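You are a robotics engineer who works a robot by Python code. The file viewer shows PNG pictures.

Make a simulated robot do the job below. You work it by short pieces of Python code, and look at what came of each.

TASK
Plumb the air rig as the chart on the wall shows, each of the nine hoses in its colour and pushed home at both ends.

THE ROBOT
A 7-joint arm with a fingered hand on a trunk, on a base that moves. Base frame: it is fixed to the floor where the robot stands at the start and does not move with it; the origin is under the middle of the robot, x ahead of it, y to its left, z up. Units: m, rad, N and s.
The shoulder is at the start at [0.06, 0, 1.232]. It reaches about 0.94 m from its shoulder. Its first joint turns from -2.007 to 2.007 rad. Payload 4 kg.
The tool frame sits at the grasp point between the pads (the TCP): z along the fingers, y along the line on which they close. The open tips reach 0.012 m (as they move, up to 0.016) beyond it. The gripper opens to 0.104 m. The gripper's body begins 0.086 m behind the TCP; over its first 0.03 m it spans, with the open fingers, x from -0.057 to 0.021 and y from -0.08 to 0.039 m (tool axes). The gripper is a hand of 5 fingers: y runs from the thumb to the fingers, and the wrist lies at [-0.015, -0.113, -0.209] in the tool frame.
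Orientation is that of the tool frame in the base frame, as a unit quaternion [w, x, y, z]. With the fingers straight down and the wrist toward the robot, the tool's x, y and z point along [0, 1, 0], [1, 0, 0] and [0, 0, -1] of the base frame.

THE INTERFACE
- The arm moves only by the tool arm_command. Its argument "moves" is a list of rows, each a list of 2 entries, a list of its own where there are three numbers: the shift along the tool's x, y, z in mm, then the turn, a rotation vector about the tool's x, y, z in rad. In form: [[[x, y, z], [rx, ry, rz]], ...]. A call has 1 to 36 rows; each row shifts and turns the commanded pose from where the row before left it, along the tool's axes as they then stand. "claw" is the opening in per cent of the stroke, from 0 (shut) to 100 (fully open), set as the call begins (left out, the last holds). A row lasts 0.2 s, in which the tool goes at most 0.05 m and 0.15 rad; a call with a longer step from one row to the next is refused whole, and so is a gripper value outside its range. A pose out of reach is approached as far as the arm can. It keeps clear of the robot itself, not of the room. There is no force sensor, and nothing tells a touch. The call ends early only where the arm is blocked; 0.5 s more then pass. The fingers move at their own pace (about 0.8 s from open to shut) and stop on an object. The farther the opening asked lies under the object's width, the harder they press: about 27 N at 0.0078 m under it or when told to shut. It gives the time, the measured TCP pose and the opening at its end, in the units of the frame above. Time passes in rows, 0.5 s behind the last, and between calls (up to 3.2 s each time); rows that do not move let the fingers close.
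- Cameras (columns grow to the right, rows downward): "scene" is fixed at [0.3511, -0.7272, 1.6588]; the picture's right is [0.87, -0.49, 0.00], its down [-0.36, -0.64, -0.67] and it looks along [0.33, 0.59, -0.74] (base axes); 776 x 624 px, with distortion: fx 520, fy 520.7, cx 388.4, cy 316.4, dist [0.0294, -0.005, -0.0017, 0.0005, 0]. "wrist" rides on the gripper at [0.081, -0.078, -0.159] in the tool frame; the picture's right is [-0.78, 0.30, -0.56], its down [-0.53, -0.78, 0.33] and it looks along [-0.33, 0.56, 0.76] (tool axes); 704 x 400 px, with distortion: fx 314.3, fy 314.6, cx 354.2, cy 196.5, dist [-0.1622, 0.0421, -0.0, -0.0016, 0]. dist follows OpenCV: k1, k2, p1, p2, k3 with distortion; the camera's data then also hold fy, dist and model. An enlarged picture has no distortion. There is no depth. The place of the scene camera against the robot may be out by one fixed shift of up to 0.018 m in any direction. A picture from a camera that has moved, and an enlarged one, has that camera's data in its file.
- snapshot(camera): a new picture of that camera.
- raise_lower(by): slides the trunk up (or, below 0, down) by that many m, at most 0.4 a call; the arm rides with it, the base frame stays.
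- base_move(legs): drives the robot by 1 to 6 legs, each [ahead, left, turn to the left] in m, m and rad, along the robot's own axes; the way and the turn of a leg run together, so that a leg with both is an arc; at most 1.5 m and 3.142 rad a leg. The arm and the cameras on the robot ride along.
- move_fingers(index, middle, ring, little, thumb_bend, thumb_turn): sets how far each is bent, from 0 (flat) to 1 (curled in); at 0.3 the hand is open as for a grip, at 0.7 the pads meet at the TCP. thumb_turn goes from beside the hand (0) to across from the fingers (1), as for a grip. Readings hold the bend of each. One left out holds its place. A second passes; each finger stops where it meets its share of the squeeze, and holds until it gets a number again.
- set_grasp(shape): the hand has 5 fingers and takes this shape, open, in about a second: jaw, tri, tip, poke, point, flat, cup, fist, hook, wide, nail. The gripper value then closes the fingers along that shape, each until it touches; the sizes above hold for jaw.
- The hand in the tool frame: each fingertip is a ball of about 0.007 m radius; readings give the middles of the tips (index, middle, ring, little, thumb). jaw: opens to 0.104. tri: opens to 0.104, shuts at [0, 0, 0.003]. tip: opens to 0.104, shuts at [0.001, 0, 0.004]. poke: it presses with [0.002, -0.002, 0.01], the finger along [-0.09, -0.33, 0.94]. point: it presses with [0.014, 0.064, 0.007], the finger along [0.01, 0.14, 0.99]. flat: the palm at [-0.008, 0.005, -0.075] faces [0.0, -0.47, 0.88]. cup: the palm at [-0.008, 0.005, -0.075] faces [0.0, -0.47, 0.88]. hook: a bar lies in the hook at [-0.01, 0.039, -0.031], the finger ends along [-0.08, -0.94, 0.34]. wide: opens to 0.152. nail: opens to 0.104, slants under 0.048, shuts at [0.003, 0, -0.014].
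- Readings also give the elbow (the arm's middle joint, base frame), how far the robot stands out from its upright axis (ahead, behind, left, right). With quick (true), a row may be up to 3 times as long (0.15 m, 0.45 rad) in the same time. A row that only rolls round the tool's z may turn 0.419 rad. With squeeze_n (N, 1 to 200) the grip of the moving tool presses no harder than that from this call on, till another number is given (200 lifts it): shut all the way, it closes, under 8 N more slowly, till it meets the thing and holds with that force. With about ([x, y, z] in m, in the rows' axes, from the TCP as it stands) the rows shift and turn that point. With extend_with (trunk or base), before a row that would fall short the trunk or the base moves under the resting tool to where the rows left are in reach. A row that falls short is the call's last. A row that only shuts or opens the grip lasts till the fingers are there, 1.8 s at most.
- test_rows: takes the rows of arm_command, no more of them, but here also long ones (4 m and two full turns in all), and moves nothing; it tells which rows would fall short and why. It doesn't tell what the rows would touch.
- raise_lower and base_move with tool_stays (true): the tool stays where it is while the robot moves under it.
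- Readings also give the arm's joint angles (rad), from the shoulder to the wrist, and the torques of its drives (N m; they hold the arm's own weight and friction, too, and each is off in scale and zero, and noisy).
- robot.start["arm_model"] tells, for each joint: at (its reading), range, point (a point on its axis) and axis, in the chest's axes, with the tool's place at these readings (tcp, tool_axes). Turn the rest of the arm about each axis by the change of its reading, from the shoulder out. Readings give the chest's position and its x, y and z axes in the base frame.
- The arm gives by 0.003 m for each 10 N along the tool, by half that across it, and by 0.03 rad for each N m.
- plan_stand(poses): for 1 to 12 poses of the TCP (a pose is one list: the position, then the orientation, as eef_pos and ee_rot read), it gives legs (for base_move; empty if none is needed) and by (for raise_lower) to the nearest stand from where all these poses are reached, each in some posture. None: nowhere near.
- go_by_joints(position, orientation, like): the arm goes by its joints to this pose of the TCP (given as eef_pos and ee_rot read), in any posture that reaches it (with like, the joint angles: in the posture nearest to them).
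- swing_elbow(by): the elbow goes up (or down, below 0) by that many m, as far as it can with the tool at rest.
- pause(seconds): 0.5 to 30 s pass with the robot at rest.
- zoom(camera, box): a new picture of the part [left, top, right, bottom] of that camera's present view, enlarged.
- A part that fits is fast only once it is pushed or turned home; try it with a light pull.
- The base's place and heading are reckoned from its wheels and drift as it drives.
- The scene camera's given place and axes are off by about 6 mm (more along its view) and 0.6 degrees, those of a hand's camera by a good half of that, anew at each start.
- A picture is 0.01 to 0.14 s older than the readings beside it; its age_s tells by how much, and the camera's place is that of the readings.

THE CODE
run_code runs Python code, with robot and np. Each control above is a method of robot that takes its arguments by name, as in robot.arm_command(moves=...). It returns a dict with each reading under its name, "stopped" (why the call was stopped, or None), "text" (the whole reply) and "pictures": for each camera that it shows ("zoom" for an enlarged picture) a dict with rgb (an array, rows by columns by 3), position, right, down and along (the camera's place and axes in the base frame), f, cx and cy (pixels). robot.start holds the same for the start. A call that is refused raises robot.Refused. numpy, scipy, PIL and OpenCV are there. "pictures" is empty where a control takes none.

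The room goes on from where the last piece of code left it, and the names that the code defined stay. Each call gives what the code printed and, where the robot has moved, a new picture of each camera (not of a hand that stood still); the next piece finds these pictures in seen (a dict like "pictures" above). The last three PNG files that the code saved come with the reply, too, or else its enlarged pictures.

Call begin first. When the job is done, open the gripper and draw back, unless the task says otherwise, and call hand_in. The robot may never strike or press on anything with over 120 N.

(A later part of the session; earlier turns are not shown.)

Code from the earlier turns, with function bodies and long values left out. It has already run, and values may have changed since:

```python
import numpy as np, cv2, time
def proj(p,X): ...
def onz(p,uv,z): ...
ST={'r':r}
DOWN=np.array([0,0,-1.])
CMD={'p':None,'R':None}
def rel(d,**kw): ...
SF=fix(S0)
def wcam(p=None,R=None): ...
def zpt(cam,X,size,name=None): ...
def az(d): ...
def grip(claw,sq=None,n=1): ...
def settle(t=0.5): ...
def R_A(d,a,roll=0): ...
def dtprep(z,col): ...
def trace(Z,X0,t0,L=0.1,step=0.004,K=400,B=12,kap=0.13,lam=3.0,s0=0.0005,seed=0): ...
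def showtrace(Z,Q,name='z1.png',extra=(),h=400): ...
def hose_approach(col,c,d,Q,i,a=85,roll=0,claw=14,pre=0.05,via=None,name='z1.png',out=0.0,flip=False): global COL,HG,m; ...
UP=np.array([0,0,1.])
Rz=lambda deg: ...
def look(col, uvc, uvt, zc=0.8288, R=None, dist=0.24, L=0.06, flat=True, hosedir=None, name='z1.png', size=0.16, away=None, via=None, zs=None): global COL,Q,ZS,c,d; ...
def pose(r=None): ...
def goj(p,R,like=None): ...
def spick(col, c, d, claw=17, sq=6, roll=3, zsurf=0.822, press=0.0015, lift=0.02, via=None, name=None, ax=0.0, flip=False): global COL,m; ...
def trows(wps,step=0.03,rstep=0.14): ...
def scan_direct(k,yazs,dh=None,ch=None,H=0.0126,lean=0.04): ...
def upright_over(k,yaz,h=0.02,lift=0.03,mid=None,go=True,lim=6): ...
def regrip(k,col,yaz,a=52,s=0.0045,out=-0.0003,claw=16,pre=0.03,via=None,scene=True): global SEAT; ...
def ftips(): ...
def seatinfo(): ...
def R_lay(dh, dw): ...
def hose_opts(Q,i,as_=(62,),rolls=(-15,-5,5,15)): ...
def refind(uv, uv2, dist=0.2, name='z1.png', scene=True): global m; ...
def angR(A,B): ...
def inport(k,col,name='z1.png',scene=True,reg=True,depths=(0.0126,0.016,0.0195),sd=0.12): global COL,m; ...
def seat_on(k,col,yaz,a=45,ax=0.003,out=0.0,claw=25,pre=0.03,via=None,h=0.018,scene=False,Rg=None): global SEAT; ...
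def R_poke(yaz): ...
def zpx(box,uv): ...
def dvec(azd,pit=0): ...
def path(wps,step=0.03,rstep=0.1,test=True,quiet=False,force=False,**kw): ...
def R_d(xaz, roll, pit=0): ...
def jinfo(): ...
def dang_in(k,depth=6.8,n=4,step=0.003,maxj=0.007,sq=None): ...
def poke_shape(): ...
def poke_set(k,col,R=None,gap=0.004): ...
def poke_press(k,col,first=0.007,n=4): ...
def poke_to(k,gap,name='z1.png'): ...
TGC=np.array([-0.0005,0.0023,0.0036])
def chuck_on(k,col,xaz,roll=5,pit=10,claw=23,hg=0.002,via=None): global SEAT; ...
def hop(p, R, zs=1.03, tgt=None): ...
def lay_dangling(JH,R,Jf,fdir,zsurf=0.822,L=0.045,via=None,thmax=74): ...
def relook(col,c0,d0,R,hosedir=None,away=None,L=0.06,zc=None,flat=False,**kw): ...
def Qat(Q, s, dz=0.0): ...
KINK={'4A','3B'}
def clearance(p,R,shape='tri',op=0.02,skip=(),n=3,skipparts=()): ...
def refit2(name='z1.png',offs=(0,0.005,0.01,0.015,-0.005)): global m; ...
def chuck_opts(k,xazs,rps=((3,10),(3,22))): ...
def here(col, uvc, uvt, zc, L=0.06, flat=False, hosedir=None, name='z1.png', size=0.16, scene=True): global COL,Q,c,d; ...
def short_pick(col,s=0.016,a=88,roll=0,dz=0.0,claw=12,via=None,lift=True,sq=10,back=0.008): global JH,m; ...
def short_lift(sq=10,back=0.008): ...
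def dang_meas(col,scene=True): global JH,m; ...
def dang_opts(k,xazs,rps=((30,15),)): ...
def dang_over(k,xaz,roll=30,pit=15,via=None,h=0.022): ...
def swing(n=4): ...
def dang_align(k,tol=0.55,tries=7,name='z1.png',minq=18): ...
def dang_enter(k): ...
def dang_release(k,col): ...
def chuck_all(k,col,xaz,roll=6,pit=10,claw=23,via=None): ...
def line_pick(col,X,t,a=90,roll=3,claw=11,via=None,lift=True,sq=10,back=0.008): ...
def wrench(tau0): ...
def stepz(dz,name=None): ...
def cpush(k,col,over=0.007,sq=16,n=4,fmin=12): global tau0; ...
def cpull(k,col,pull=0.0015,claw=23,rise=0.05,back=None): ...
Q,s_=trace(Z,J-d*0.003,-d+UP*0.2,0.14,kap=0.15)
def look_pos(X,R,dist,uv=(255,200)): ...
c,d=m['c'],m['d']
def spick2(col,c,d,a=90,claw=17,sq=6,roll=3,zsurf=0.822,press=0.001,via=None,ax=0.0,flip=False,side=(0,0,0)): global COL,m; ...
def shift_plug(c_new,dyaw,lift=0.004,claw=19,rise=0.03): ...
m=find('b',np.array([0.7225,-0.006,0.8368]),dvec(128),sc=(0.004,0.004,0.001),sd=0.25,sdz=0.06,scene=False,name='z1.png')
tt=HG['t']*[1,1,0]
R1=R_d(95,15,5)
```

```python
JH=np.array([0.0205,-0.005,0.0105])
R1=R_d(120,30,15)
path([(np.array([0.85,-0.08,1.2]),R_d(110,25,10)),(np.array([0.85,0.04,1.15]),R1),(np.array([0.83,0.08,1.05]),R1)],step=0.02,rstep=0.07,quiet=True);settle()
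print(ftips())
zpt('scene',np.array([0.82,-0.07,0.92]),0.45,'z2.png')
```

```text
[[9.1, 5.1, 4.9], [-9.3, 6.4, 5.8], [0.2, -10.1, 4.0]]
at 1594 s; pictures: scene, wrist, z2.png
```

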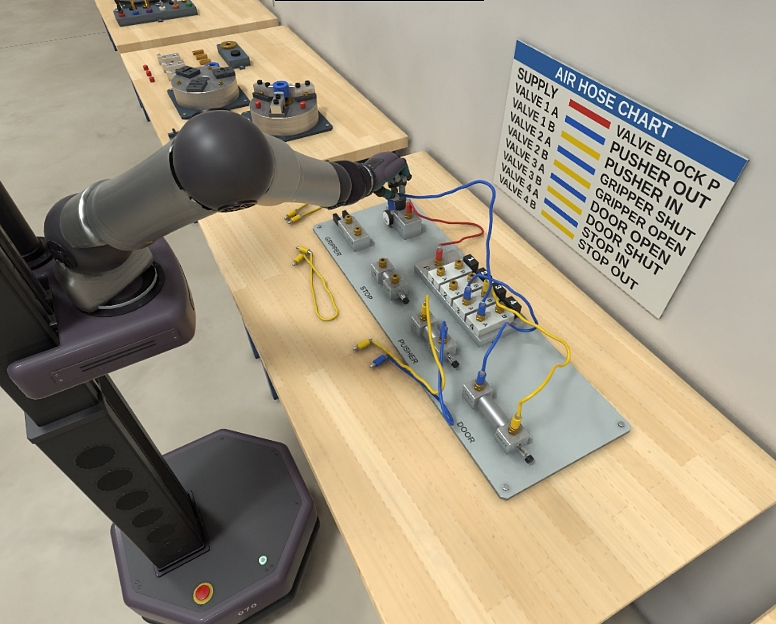

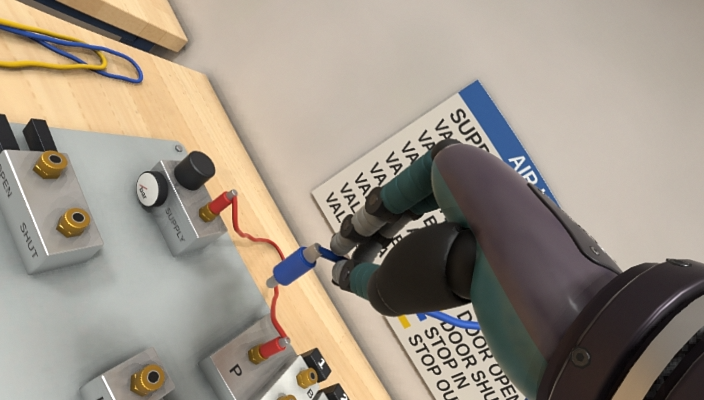

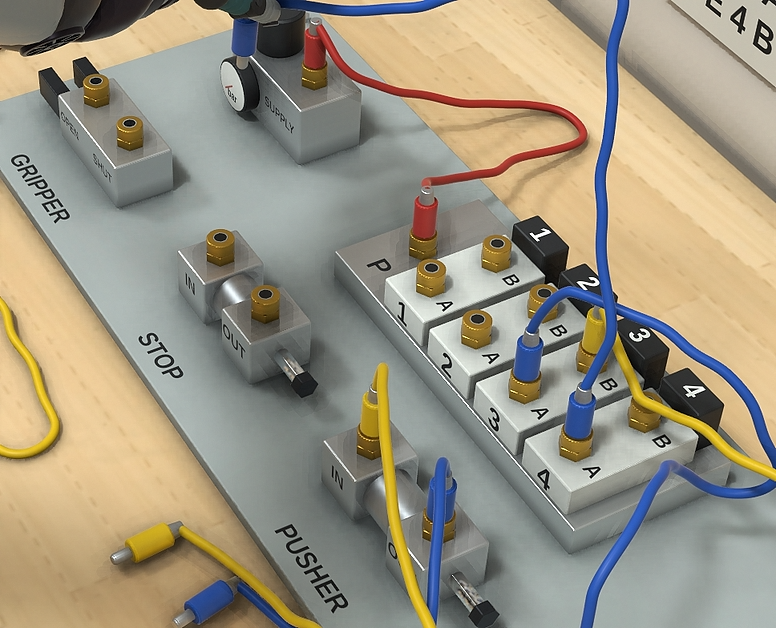

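```python
R1=R_d(85,25,0)
path([(np.array([0.77,0.08,1.03]),R_d(100,28,8)),(np.array([0.74,0.07,0.98]),R1)],step=0.02,rstep=0.07,quiet=True);settle()
print(ftips())
zpt('scene',np.array([0.82,-0.07,0.95]),0.5,'z2.png')
```

```text
[[9.1, 5.1, 4.9], [-9.3, 6.4, 5.8], [0.2, -10.1, 4.0]]
at 1600 s; pictures: scene, wrist, z2.png
```

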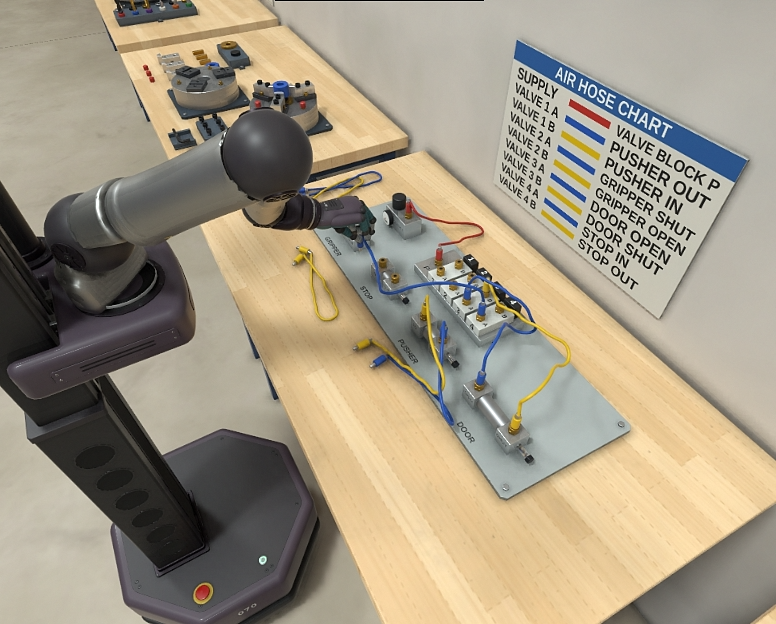

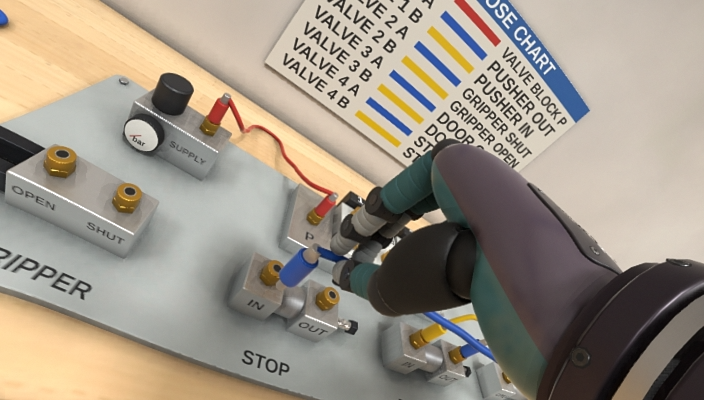

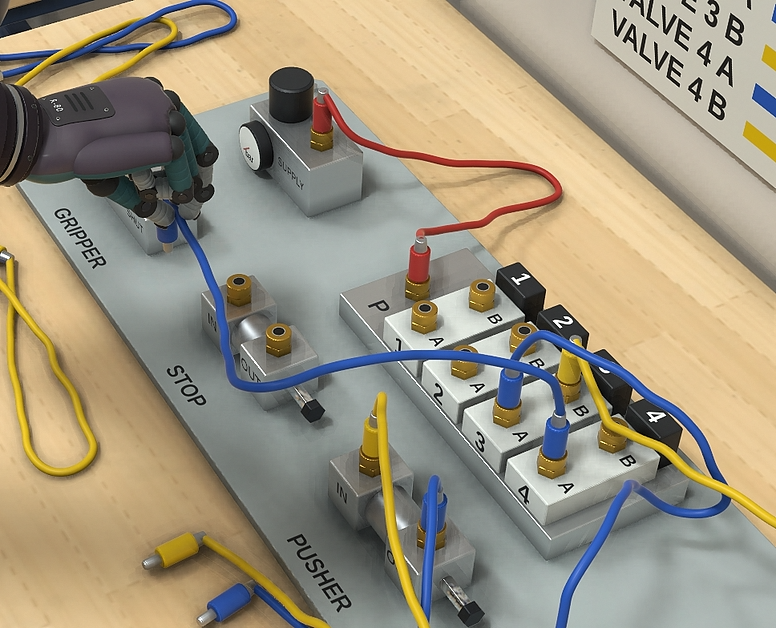

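```python
dang_over('SI',80,28,12)
ok=dang_align('SI');print(ok)
```

```text
clear [(90.7, 'ttip', 'SI', 0.5), (68.3, 'ttip', 'SI', 1.0)]
  t=1605.9 inl [50, 96] reg 4.7 [-0.6  0.1 -1.7] hand [ 24.  -13.   27.3] TIP [ 1.2 -2.  21.1] tilt [ 0.7 -0.7] open 0.0002
   junction in hand [19.8 -3.4  8.9] [[9.1, 5.1, 4.9], [-9.3, 6.4, 5.8], [0.2, -10.1, 4.0]]
  t=1613.2 inl [58, 83] reg 4.1 [0.3 0.1 0.5] hand [ 23.6 -12.4  28.9] TIP [0.4 0.7 4.4] tilt [ 0.3 -0.3] open 0.0002
  t=1618.1 inl [63, 95] reg 4.0 [ 0.3 -0.4  1.3] hand [ 23.7 -12.5  28.4] TIP [-0.2  0.5  1.8] tilt [ 0.3 -0.2] open 0.0002
True
at 1618 s; pictures: scene, wrist, z1.png
```

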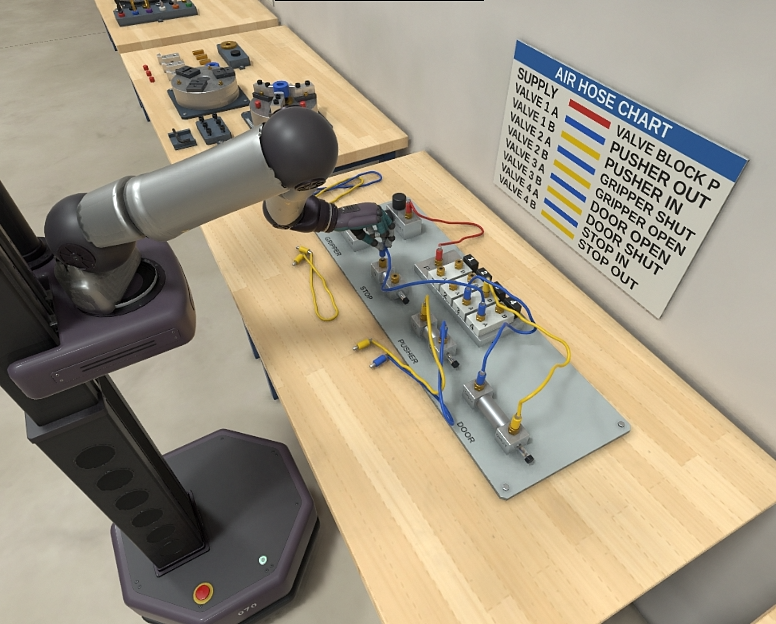

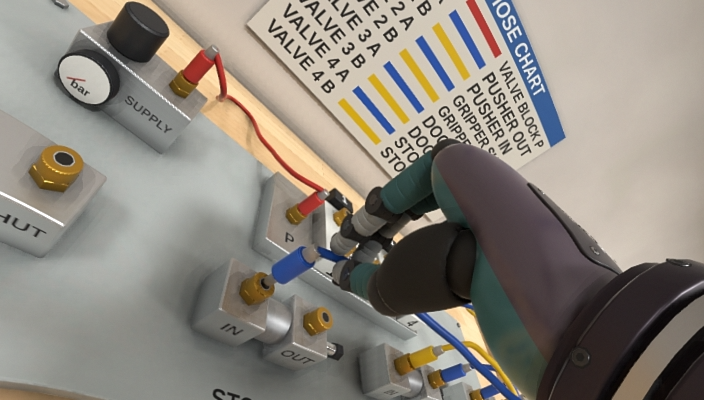

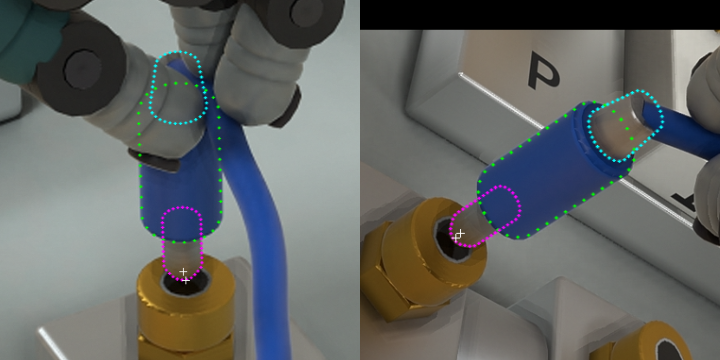

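```python
ok=dang_enter('SI');print(ok)
```

```text
t=1619.7 inl [48, 102] reg 3.8 [-0.5  0.1 -1.2] hand [ 24.  -11.7  27. ] TIP [ 0.2 -0.1 -2.4] tilt [ 2.9 -0.6] open 0.0002
   junction in hand [19.7 -2.8  8.2] [[9.1, 5.1, 4.9], [-9.3, 6.4, 5.8], [0.2, -10.1, 4.0]]
  t=1621.0 inl [45, 94] reg 3.7 [ 0.4  0.9 -0.5] hand [ 23.4 -11.5  25.2] TIP [ 0.2 -0.1 -3.8] tilt [-1.3 -1.5] open 0.0002
   junction in hand [19.7 -1.3  7. ] [[9.1, 5.1, 4.9], [-9.3, 6.4, 5.8], [0.2, -10.1, 4.0]]
  t=1622.3 inl [43, 101] reg 3.7 [-0.7 -0.5 -0.9] hand [ 23.9 -10.4  24.7] TIP [ 0.  -0.1 -4.3] tilt [-0.4  0.5] open 0.0002
   junction in hand [19.4 -0.4  6.6] [[9.1, 5.1, 4.9], [-9.9, 4.4, 4.9], [0.2, -10.1, 4.0]]
  t=1623.8 inl [22, 84] reg 3.2 [ 0.6  0.9 -0. ] hand [ 22.2 -12.1  20.8] TIP [-0.2  0.3 -5.8] tilt [7.5 2.9] open 0.0002
   junction in hand [16.4 -4.8  1.8] [[8.1, 1.2, 2.9], [-8.8, 2.5, 2.6], [-0.3, -2.9, 1.8]]
False
at 1624 s; pictures: scene, wrist, z1.png, z2.png, z3.png
```

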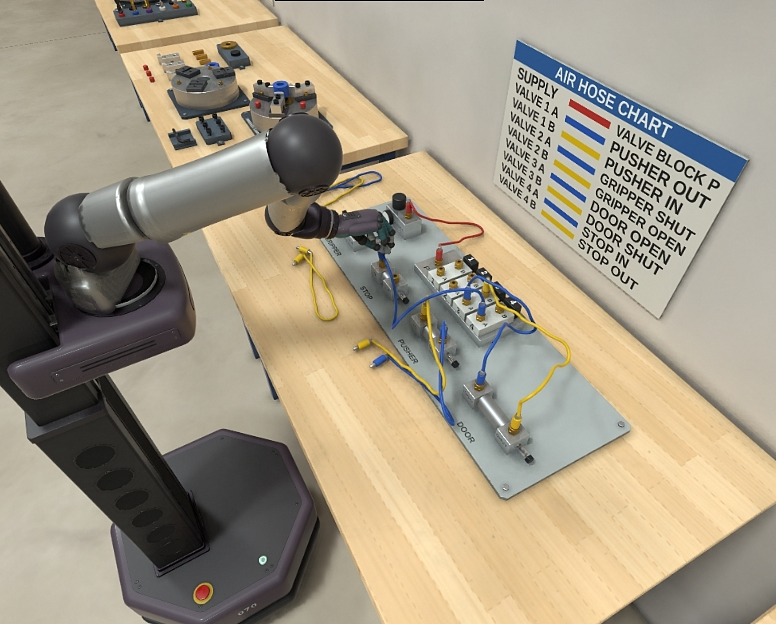

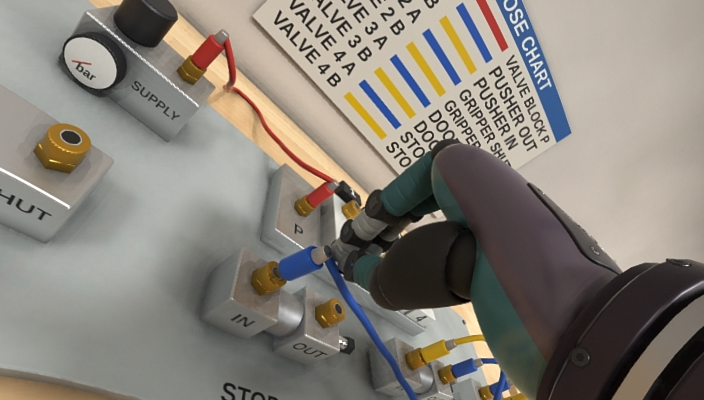

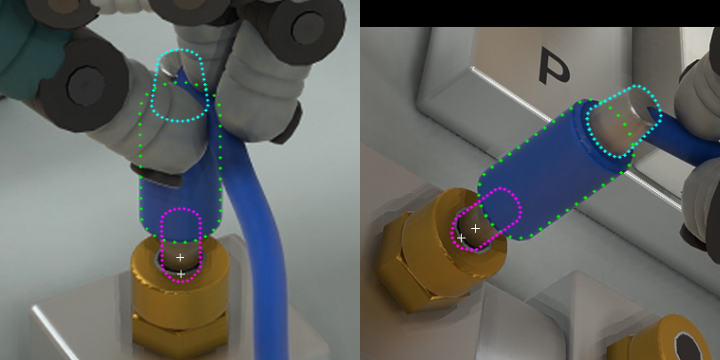

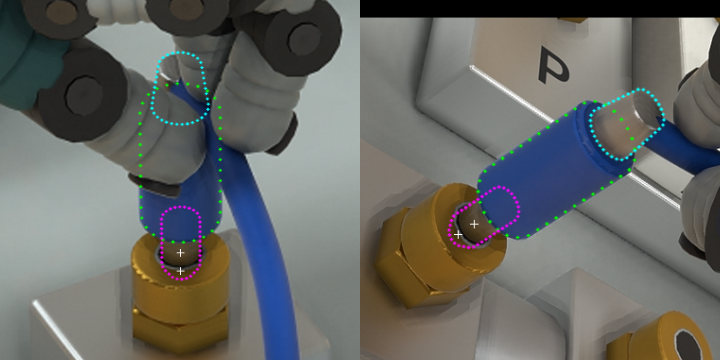

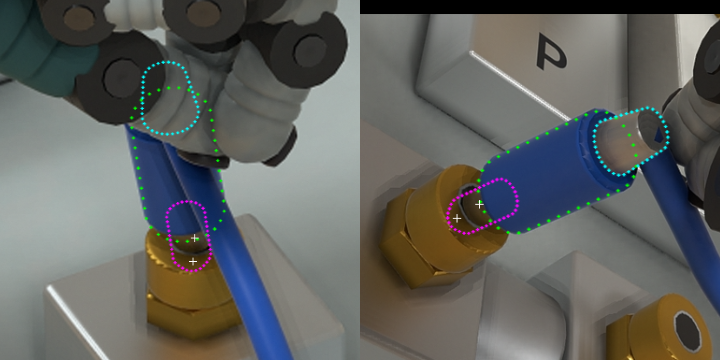

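```python
xb=-CMD['R'][:,0]*[1,1,0]
path([(CMD['p']+xb*0.003+UP*0.008,None,0.003),(CMD['p']+xb*0.004+UP*0.04,None,0.01)],test=False,quiet=True);settle()
k='SI';col='b'
inport(k,col,'z1.png',depths=(0.0195,),sd=0.2);KINK.add(k)
X=m['c']-m['d']*0.020;Z=[dtprep(zpt('scene',X,0.12),col),dtprep(zpt('wrist',X,0.12),col)];best=None
for a_ in (0,35,-35):
  for dn in (0.4,1.0):
    t1=Rz(a_)@xb+DOWN*dn;t1/=np.linalg.norm(t1);Qh,s_=trace(Z,X+t1*0.006,t1,0.04,kap=0.1)
    if best is None or s_.mean()>best[1].mean(): best=(Qh,s_)
Qh,s_=best;t=Qh[4]-X;print('  hose leaves toward az %.0f pitch %.0f score %.2f -> xaz %.0f'%(az(t),np.degrees(np.arcsin(t[2]/np.linalg.norm(t))),s_.mean(),(az(t)-163+180)%360-180));showtrace(Z,Qh,'z2.png',h=300)
print(np.round(Qh,4))
```

```text
t=1626.3 inl [79, 79] reg 2.9 [ 0.4  1.1 -0.8] hand [ 35.5 -29.8  52.3] H 20.6 tilt [7.7 1. ] open 0.0002
  hose leaves toward az -98 pitch -11 score 1.01 -> xaz 99
[[0.7822 0.067  0.9218]
 [0.782  0.0635 0.921 ]
 [0.7816 0.0599 0.9202]
 [0.781  0.0561 0.9195]
 [0.7804 0.0523 0.9187]
 [0.7799 0.0484 0.9178]
 [0.7794 0.0445 0.9169]
 [0.7791 0.0406 0.9159]
 [0.7786 0.0368 0.9149]
 [0.7781 0.033  0.9139]
 [0.7776 0.0291 0.913 ]]
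at 1626 s; pictures: scene, wrist, z1.png, z2.png
```

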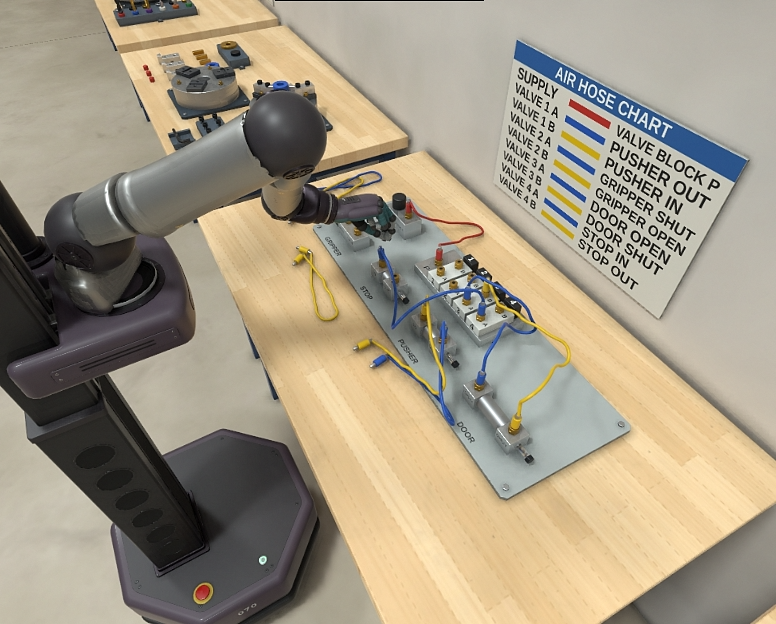

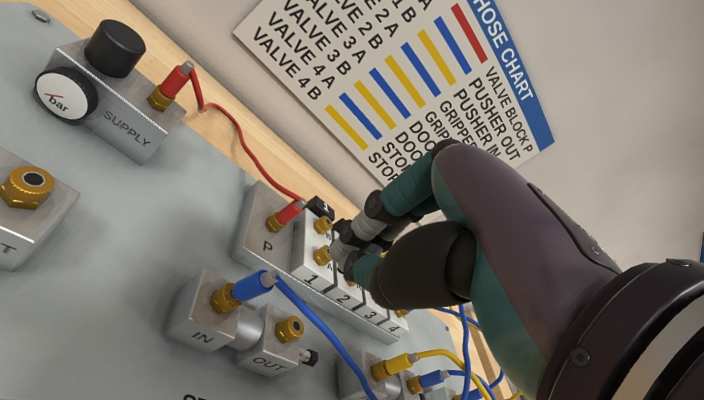

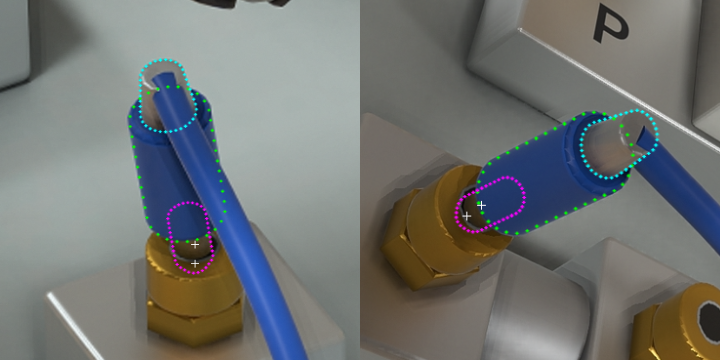

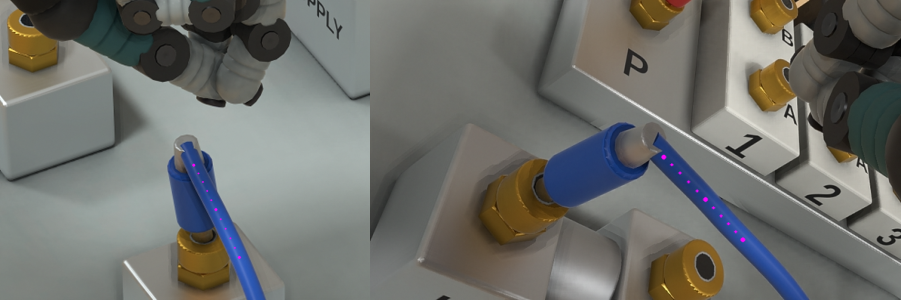

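```python
chuck_opts('SI',(85,99,110),rps=((3,10),(6,10),(3,22)));print(TGC)
```

```text
85 3 10 [(27.0, 'ttip', 'stop')] [(20.1, 'ttip', 'stop')] (6, 'ttip', 0.74)
85 6 10 [(25.8, 'ttip', 'stop')] [(19.3, 'ttip', 'stop')] (6, 'ttip', 0.71)
85 3 22 [(26.3, 'itip', 'stop')] [(19.1, 'itip', 'stop')] (6, 'ttip', 0.79)
99 3 10 [(26.9, 'ttip', 'stop')] [(20.1, 'ttip', 'stop')] (4, 'ttip', 0.71)
99 6 10 [(25.8, 'ttip', 'stop')] [(19.3, 'ttip', 'stop')] (4, 'ttip', 0.68)
99 3 22 [(26.3, 'itip', 'stop')] [(19.1, 'itip', 'stop')] (4, 'ttip', 0.72)
110 3 10 [(26.9, 'ttip', 'stop')] [(20.1, 'ttip', 'stop')] (2, 'ttip', 0.71)
110 6 10 [(25.7, 'ttip', 'stop')] [(19.3, 'ttip', 'stop')] (2, 'ttip', 0.68)
110 3 22 [(26.3, 'itip', 'stop')] [(19.1, 'itip', 'stop')] (2, 'ttip', 0.68)
[-0.0005  0.0023  0.0036]
at 1626 s; pictures: none, as the robot has not moved
```

```python
ok=chuck_all('SI','b',97,6,10)
```

```text
clear [(28.6, 'ttip', 'stop')] [(21.9, 'ttip', 'stop')]
  t=1628.8 inl [97, 84] reg 2.7 [-0.5 -0.5 -0.2] hand [ 4.  -2.8 35.1] H 20.9 tilt [7.7 1.2] open 0.0221
   e [  0.5  -0.8 -30.1]
   e(kin) [ 0.6 -0.1 -0.4]
   e(kin) [ 0.6 -0.1 -0.4]
  t=1631.0 inl [89, 88] reg 2.8 [ 0.1  0.4 -0.2] hand [-0.7  0.5  6.3] H 20.8 tilt [7.3 1.2] open 0.0221
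   e [ 0.5 -0.5 -0.8]
   [[9.3, 8.6, 4.4], [-7.3, 10.7, 5.1], [-0.6, -11.4, 2.5]] 0.0035
at [0.7856 0.0756 0.9   ] err mm [-1.5 -1.7  5.7] rad [-0.    -0.009 -0.   ] open 0.0034
  t=1634.5 inl [25, 60] reg 2.6 [2.  1.4 1.4] hand [-0.4  1.6  3.1] H 15.5 tilt [0.9 0.3] open 0.0034
    give [-1.5 -1.7  5.7] F [  0.9  -1.1 -13.4] [[10.3, 8.8, 3.9], [-9.9, 10.8, 5.3], [0.6, -9.5, 2.7]]
at [0.7859 0.076  0.8995] err mm [-1.6 -1.5  7.7] rad [ 0.001 -0.01  -0.   ] open 0.0035
  t=1635.6 inl [25, 63] reg 2.5 [2.1 0.4 2.1] hand [-0.9  2.   3.4] H 15.5 tilt [ 0.1 -0.2] open 0.0035
    give [-0.4  0.6  8.3] F [  1.8  -0.1 -17. ] [[8.7, 8.0, 5.4], [-9.9, 10.8, 5.3], [0.6, -9.5, 2.7]]
at [0.7871 0.078  0.8997] err mm [-0.4  0.6 10.4] rad [ 0.002 -0.013 -0.   ] open 0.0038
  t=1636.7 inl [68, 22] reg 2.5 [ 1.8 -0.5  2.3] hand [-0.3  1.1  5.8] H 12.2 tilt [ 0.1 -0.1] open 0.0037
    give [-0.4  0.7 10.3] F [  1.8  -0.2 -20.8] [[8.7, 8.0, 5.4], [-9.9, 10.8, 5.3], [0.6, -9.5, 2.7]]
pushed True
   pull: hand rose 0.3 mm, give -1.2 F [-1.9 -1.6 -1.6]
  t=1638.0 inl [59, 33] reg 2.4 [1.7 1.4 1. ] hand [-0.7  3.   5.6] H 13.1 tilt [0.8 0.5] open 0.0031
at [0.7871 0.0766 0.8988] err mm [-0.4 -0.8  7.2] rad [ 0.    -0.012 -0.002] open 0.003
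  t=1643.2 inl [77, 78] reg 2.8 [ 0.1  0.6 -0.2] hand [ 8.1 -0.6 49.4] H 12.2 tilt [-0.1  0.1] open 0.0237
{'DO': 'b', 'DS': 'y', 'PI': 'y', 'PO': 'b', '4A': 'b', '3B': 'y', '3A': 'b', 'P': 'r', 'SUP': 'r', 'SI': 'b'}
at 1643 s; pictures: scene, wrist, z2.png, z1.png, z3.png
```

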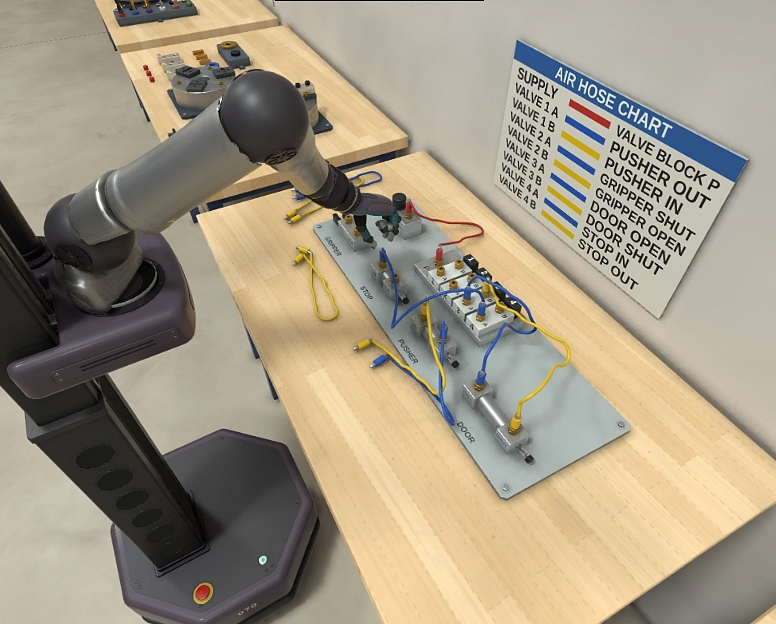

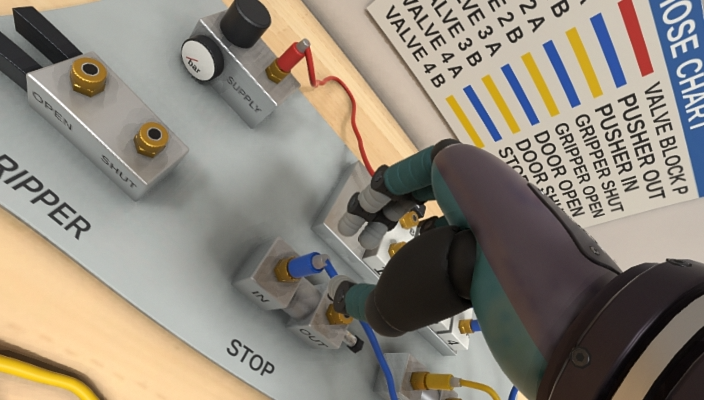

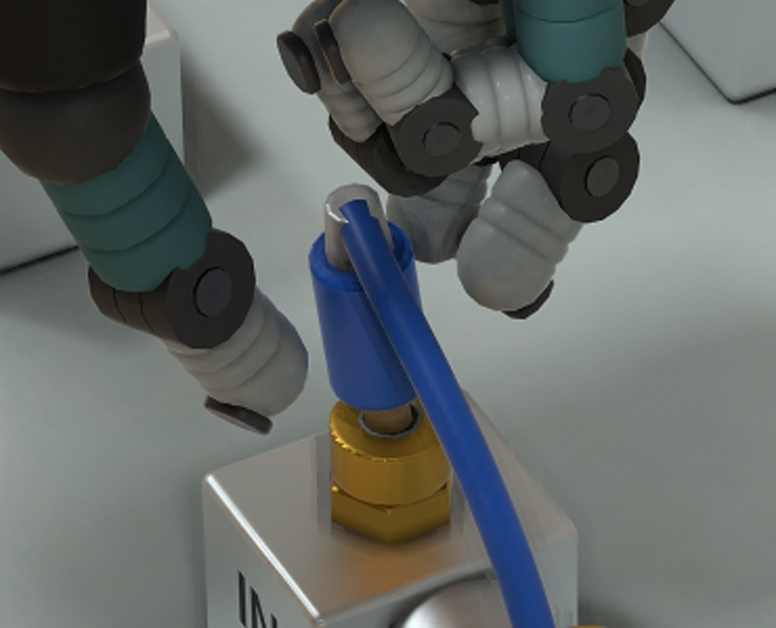

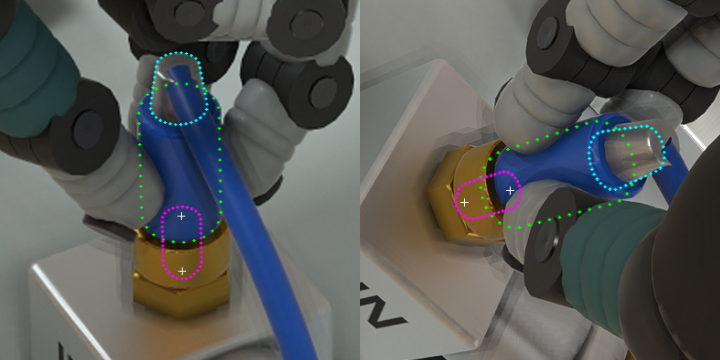

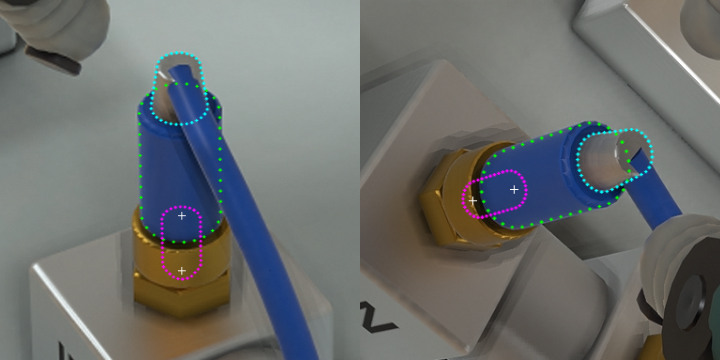

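```python
R1=R_d(70,10,0);X=np.array([0.68,-0.2,0.84])
p=look_pos(X,R1,0.30,uv=(230,170));print(p)
path([(CMD['p']+UP*0.08,None),(np.array([0.68,-0.02,1.04]),R1),(p,R1)],step=0.035,rstep=0.12,quiet=True,claw=16);settle()
zpt('scene',X+[0.02,0,0.03],0.34,'z1.png');zpt('wrist',X,0.3,'z2.png')
```

```text
[ 0.5729 -0.2544  0.9358]
at 1648 s; pictures: scene, wrist, z1.png, z2.png
```

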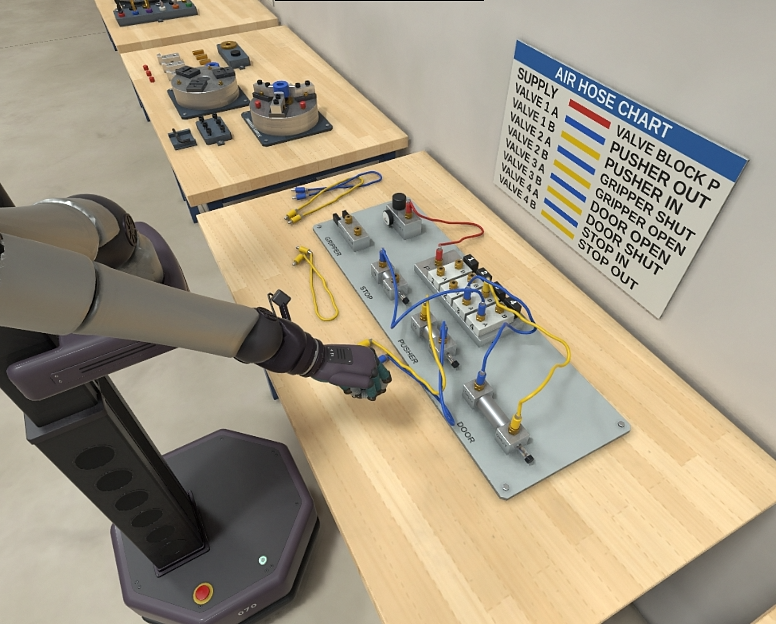

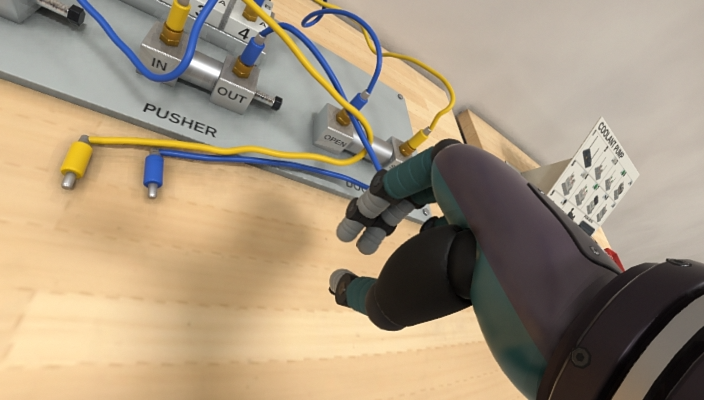

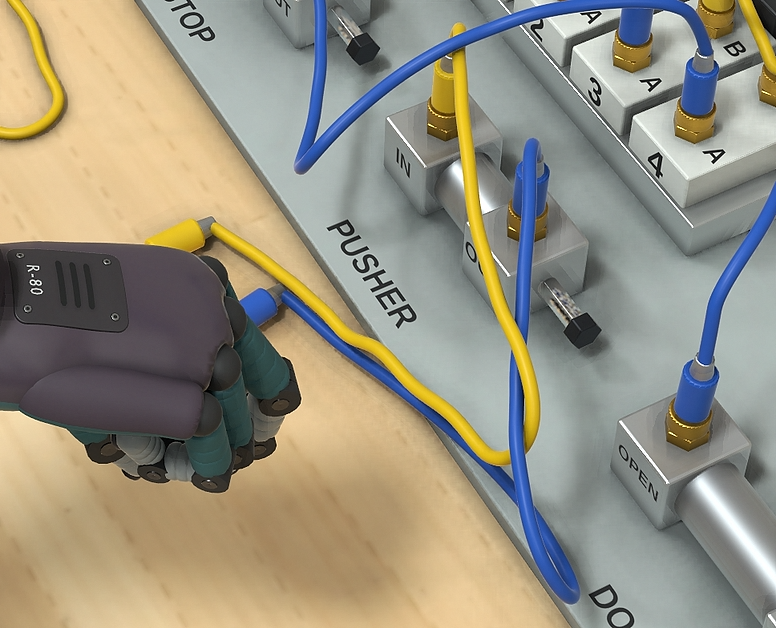

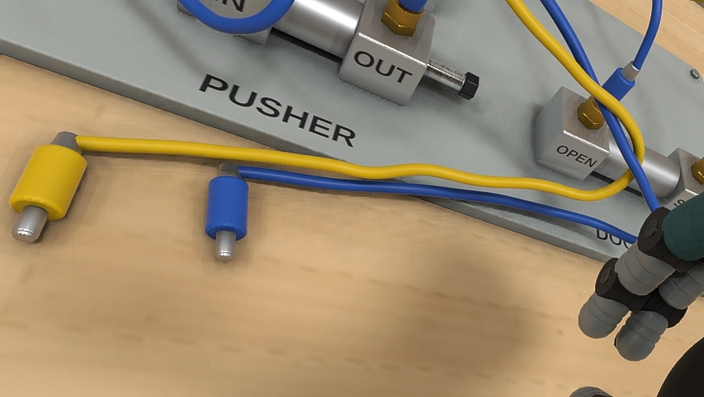

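```python
path([(CMD['p']+[-0.02,-0.05,0.03],None)],quiet=True);settle()
w=wcam()
cb=np.array([0.65,-0.135,0.829])
zpt('scene',np.array([0.66,-0.13,0.83]),0.2,'z2.png');zpt('wrist',np.array([0.66,-0.13,0.83]),0.2,'z3.png')
```

```text
at 1650 s; pictures: scene, wrist, z2.png, z3.png
```

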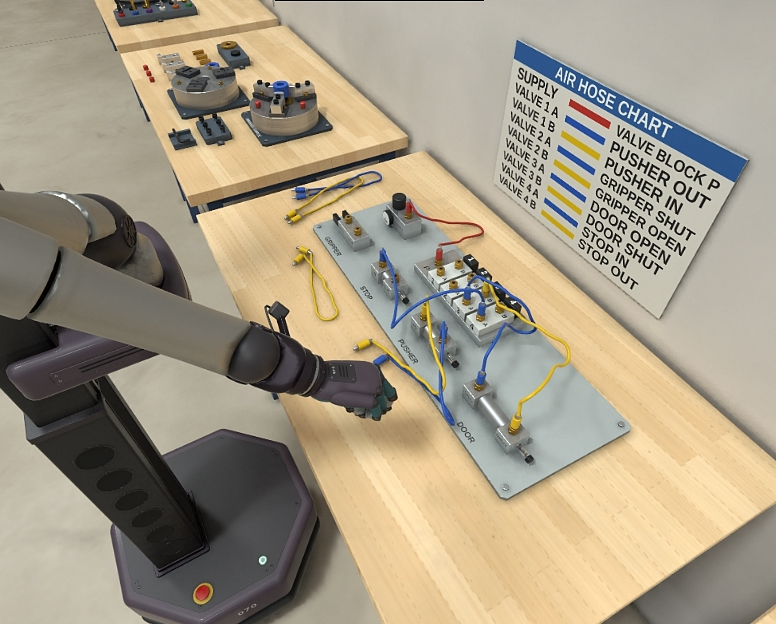

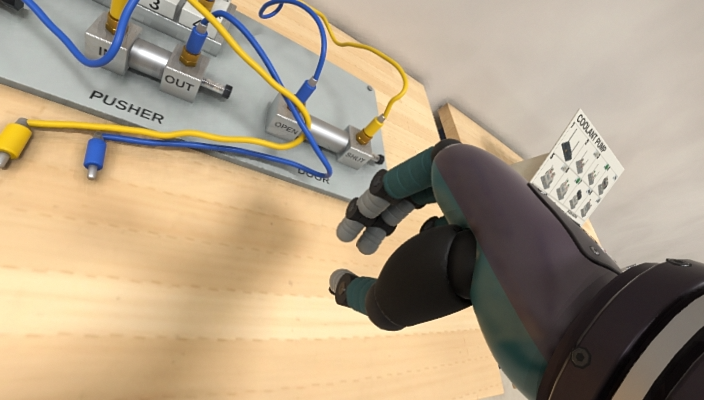

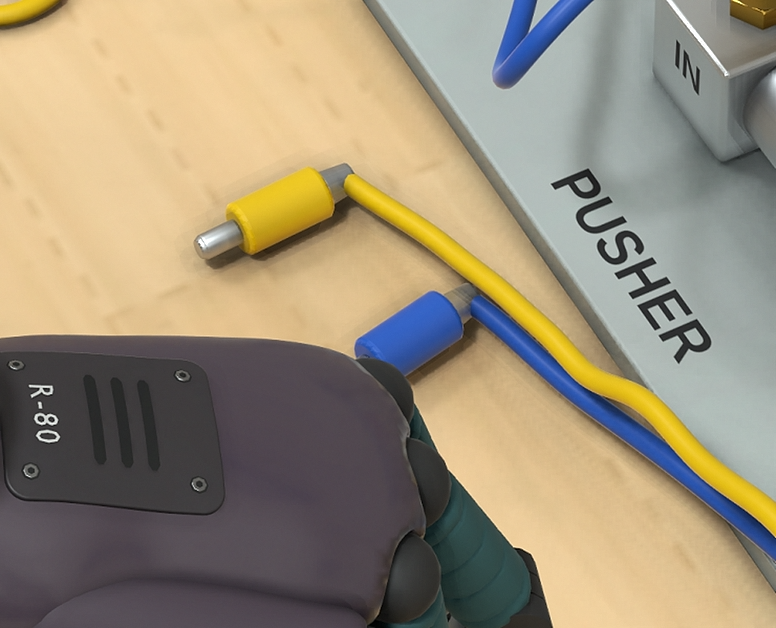

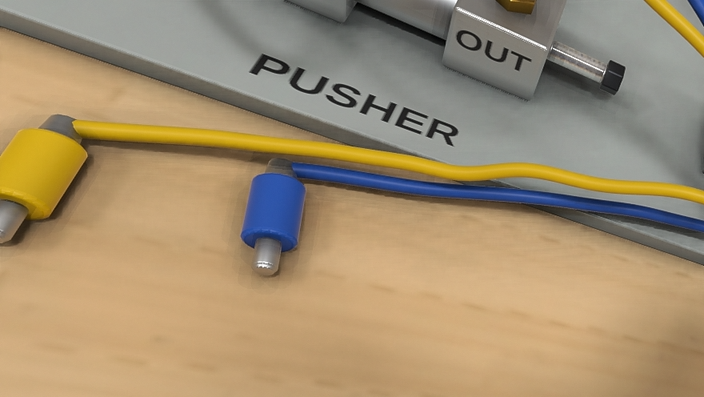

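```python
R1=R_d(10,5,0)
look('y',(364,345),(355,349),zc=0.8288,R=R1,L=0.16,hosedir=dvec(-75,5),size=0.26,name='z2.png',via=[(CMD['p']+[-0.01,0.08,0.03],R_d(45,8,0))])
Qy=Q.copy();cy_,dy_=c.copy(),d.copy();print(np.round(Qy[::3],4))
w=wcam();cb=onz(SF,(380,360),0.8288);print(cb,proj(w,cb))
```

```text
clear [(132.1, 'ttip', 'table', 0.08), (50.1, 'ttip', 'table', 1.0)]
c [ 0.6531 -0.0838  0.8284] az -177 pitch 0 inl [98, 115] hose az 101 z [ 6.5  8.3 10.3 12.3 14.2 15.8 17.4 19.3 21.4 23.3 25.3 27.2 28.7 30.5 33.1 36.7 40.5 44.  47.4 50.8 54.3] score [0.2 0.9 0.9 0.9 0.9 0.9 0.9 0.9 0.8 0.8 0.8 0.8 0.8 0.8 0.8 0.8 0.8 0.2 0.1 0.1 0.1]
[[ 0.6743 -0.0863  0.8285]
 [ 0.6755 -0.0962  0.8313]
 [ 0.6779 -0.1075  0.8343]
 [ 0.6802 -0.1188  0.837 ]
 [ 0.682  -0.1306  0.8394]
 [ 0.6833 -0.1421  0.8424]
 [ 0.6842 -0.1537  0.8453]
 [ 0.685  -0.1653  0.8483]
 [ 0.6854 -0.177   0.8507]
 [ 0.6857 -0.1888  0.8536]
 [ 0.6876 -0.1994  0.8587]
 [ 0.689  -0.21    0.8643]
 [ 0.688  -0.2207  0.8694]
 [ 0.6864 -0.2316  0.8746]]
[ 0.6629 -0.1384  0.8288] [299.2289 167.936 ]
at 1654 s; pictures: scene, wrist, z2.png
```

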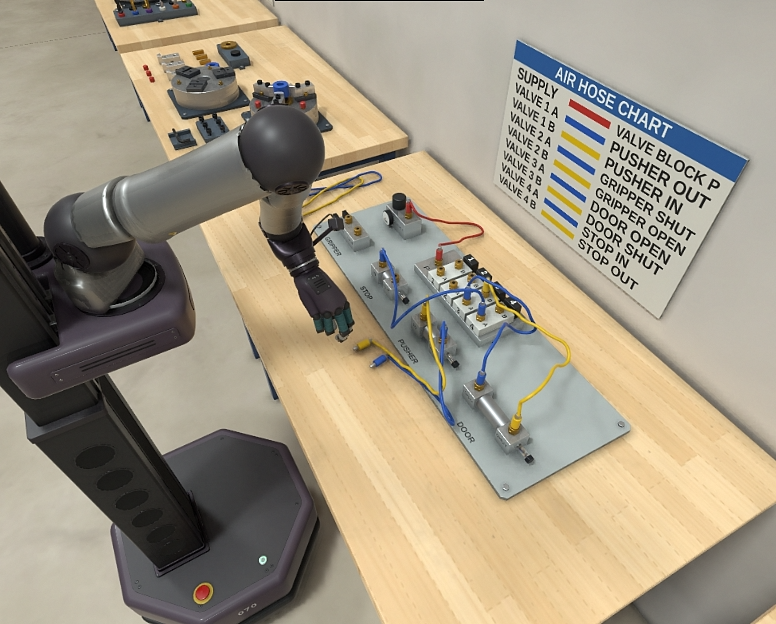

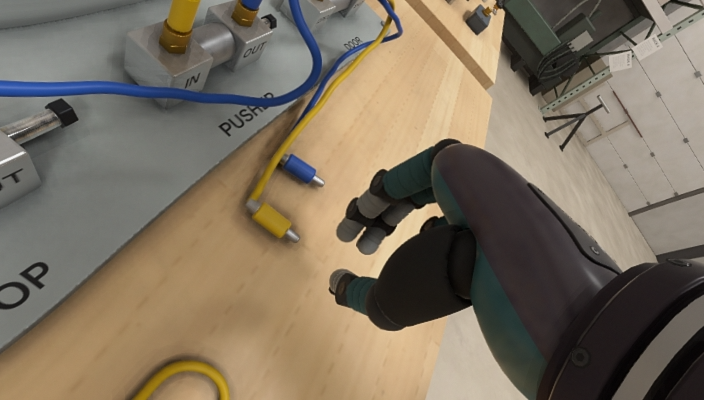

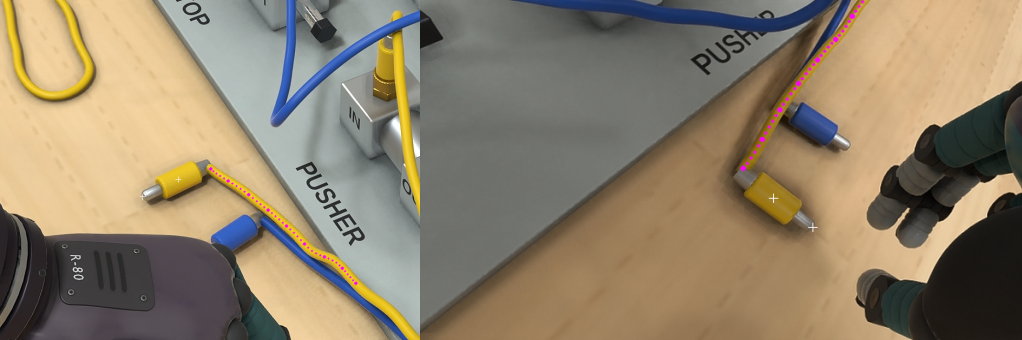

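```python
w=wcam()
here('b',(300,169),(322,183),zc=0.8288,flat=True,L=0.04,hosedir=dvec(-65,0),name='z2.png')
Rg=R_A(-d*[1,1,0],90,3);print(np.round(Rg,2))
spick2('b',c,d,a=90,claw=17,sq=6,flip=True,ax=0.001)
zpt('wrist',c,0.14,'z1.png')
```

```text
c [ 0.6616 -0.139   0.8284] az -169 pitch -0 inl [102, 97] hose az 99 z [4.6 4.8 5.3 6.1 6.7 7.1] score [0.1 0.2 0.2 0.2 0.4 0.5]
[[ 0.98  0.19 -0.01]
 [ 0.19 -0.98  0.05]
 [-0.   -0.05 -1.  ]]
 clear [(43.9, 'itip', 'table', 1.0), (16.9, 'itip', 'table', 1.0), (-1.1, 'itip', 'table', 1.0)]
  t=1656.2 locate score 0.79 inl [70] shift [ 0.2 -0.2 -0.1] hand [ 1.4 -0.5 21.7] a=-88.8 dy=0.01
  open 0.0064 [[8.8, 11.7, 4.7], [-8.1, 11.7, 4.4], [0.5, -12.9, 3.8]]
at 1658 s; pictures: scene, wrist, z2.png, z1.png
```

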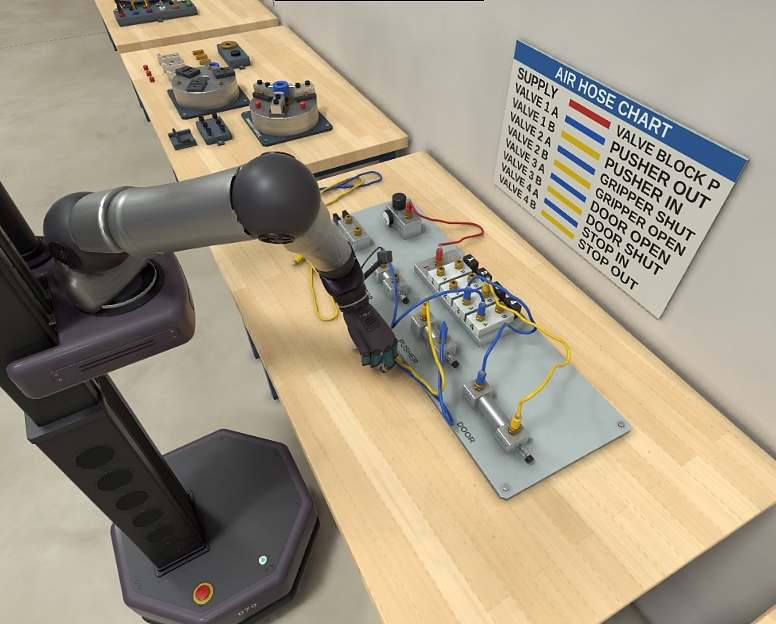

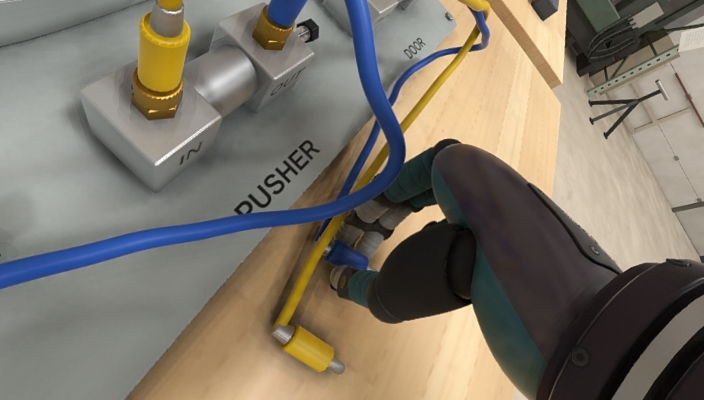

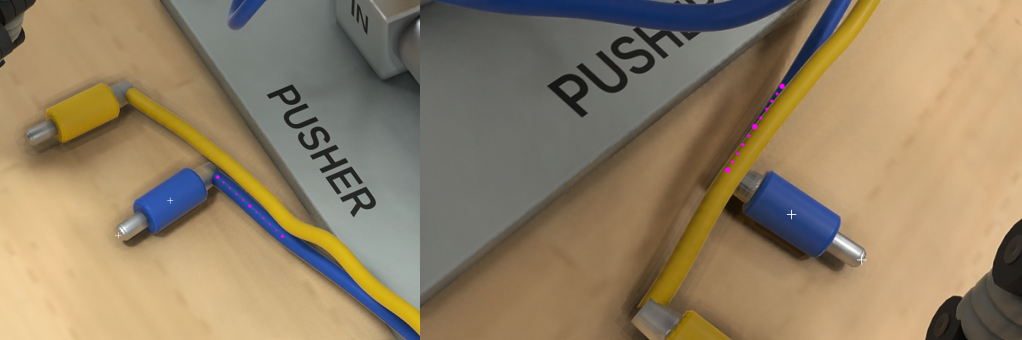

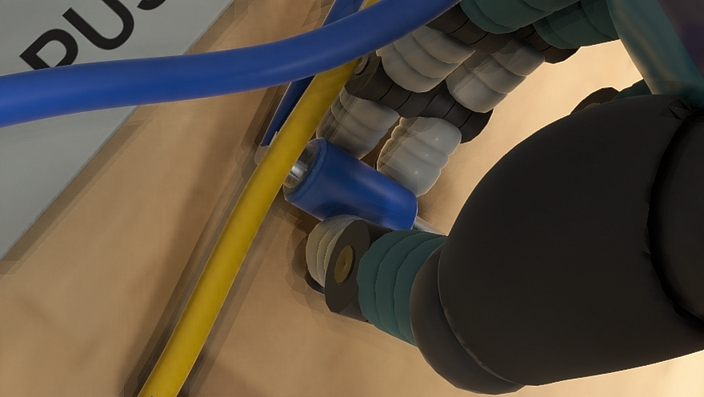

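```python
p0=CMD['p'].copy();R0=CMD['R'].copy()
def at(cx,cy,dy,lift=0.003): return (np.array([cx,cy,c[2]])+Rz(dy)@(p0-c)+UP*lift,Rz(dy)@R0,0.012)
path([(p0+UP*0.003,None,0.004),at(0.62,-0.155,0),at(0.58,-0.19,8),at(0.55,-0.235,18),at(0.55,-0.235,18,0.0005)],quiet=True,rstep=0.1);settle()
print(ftips())
zpt('scene',np.array([0.66,-0.23,0.85]),0.3,'z1.png')
```

```text
[[8.8, 11.7, 4.7], [-7.3, 12.0, 4.3], [0.5, -12.9, 3.8]]
at 1663 s; pictures: scene, wrist, z1.png
```

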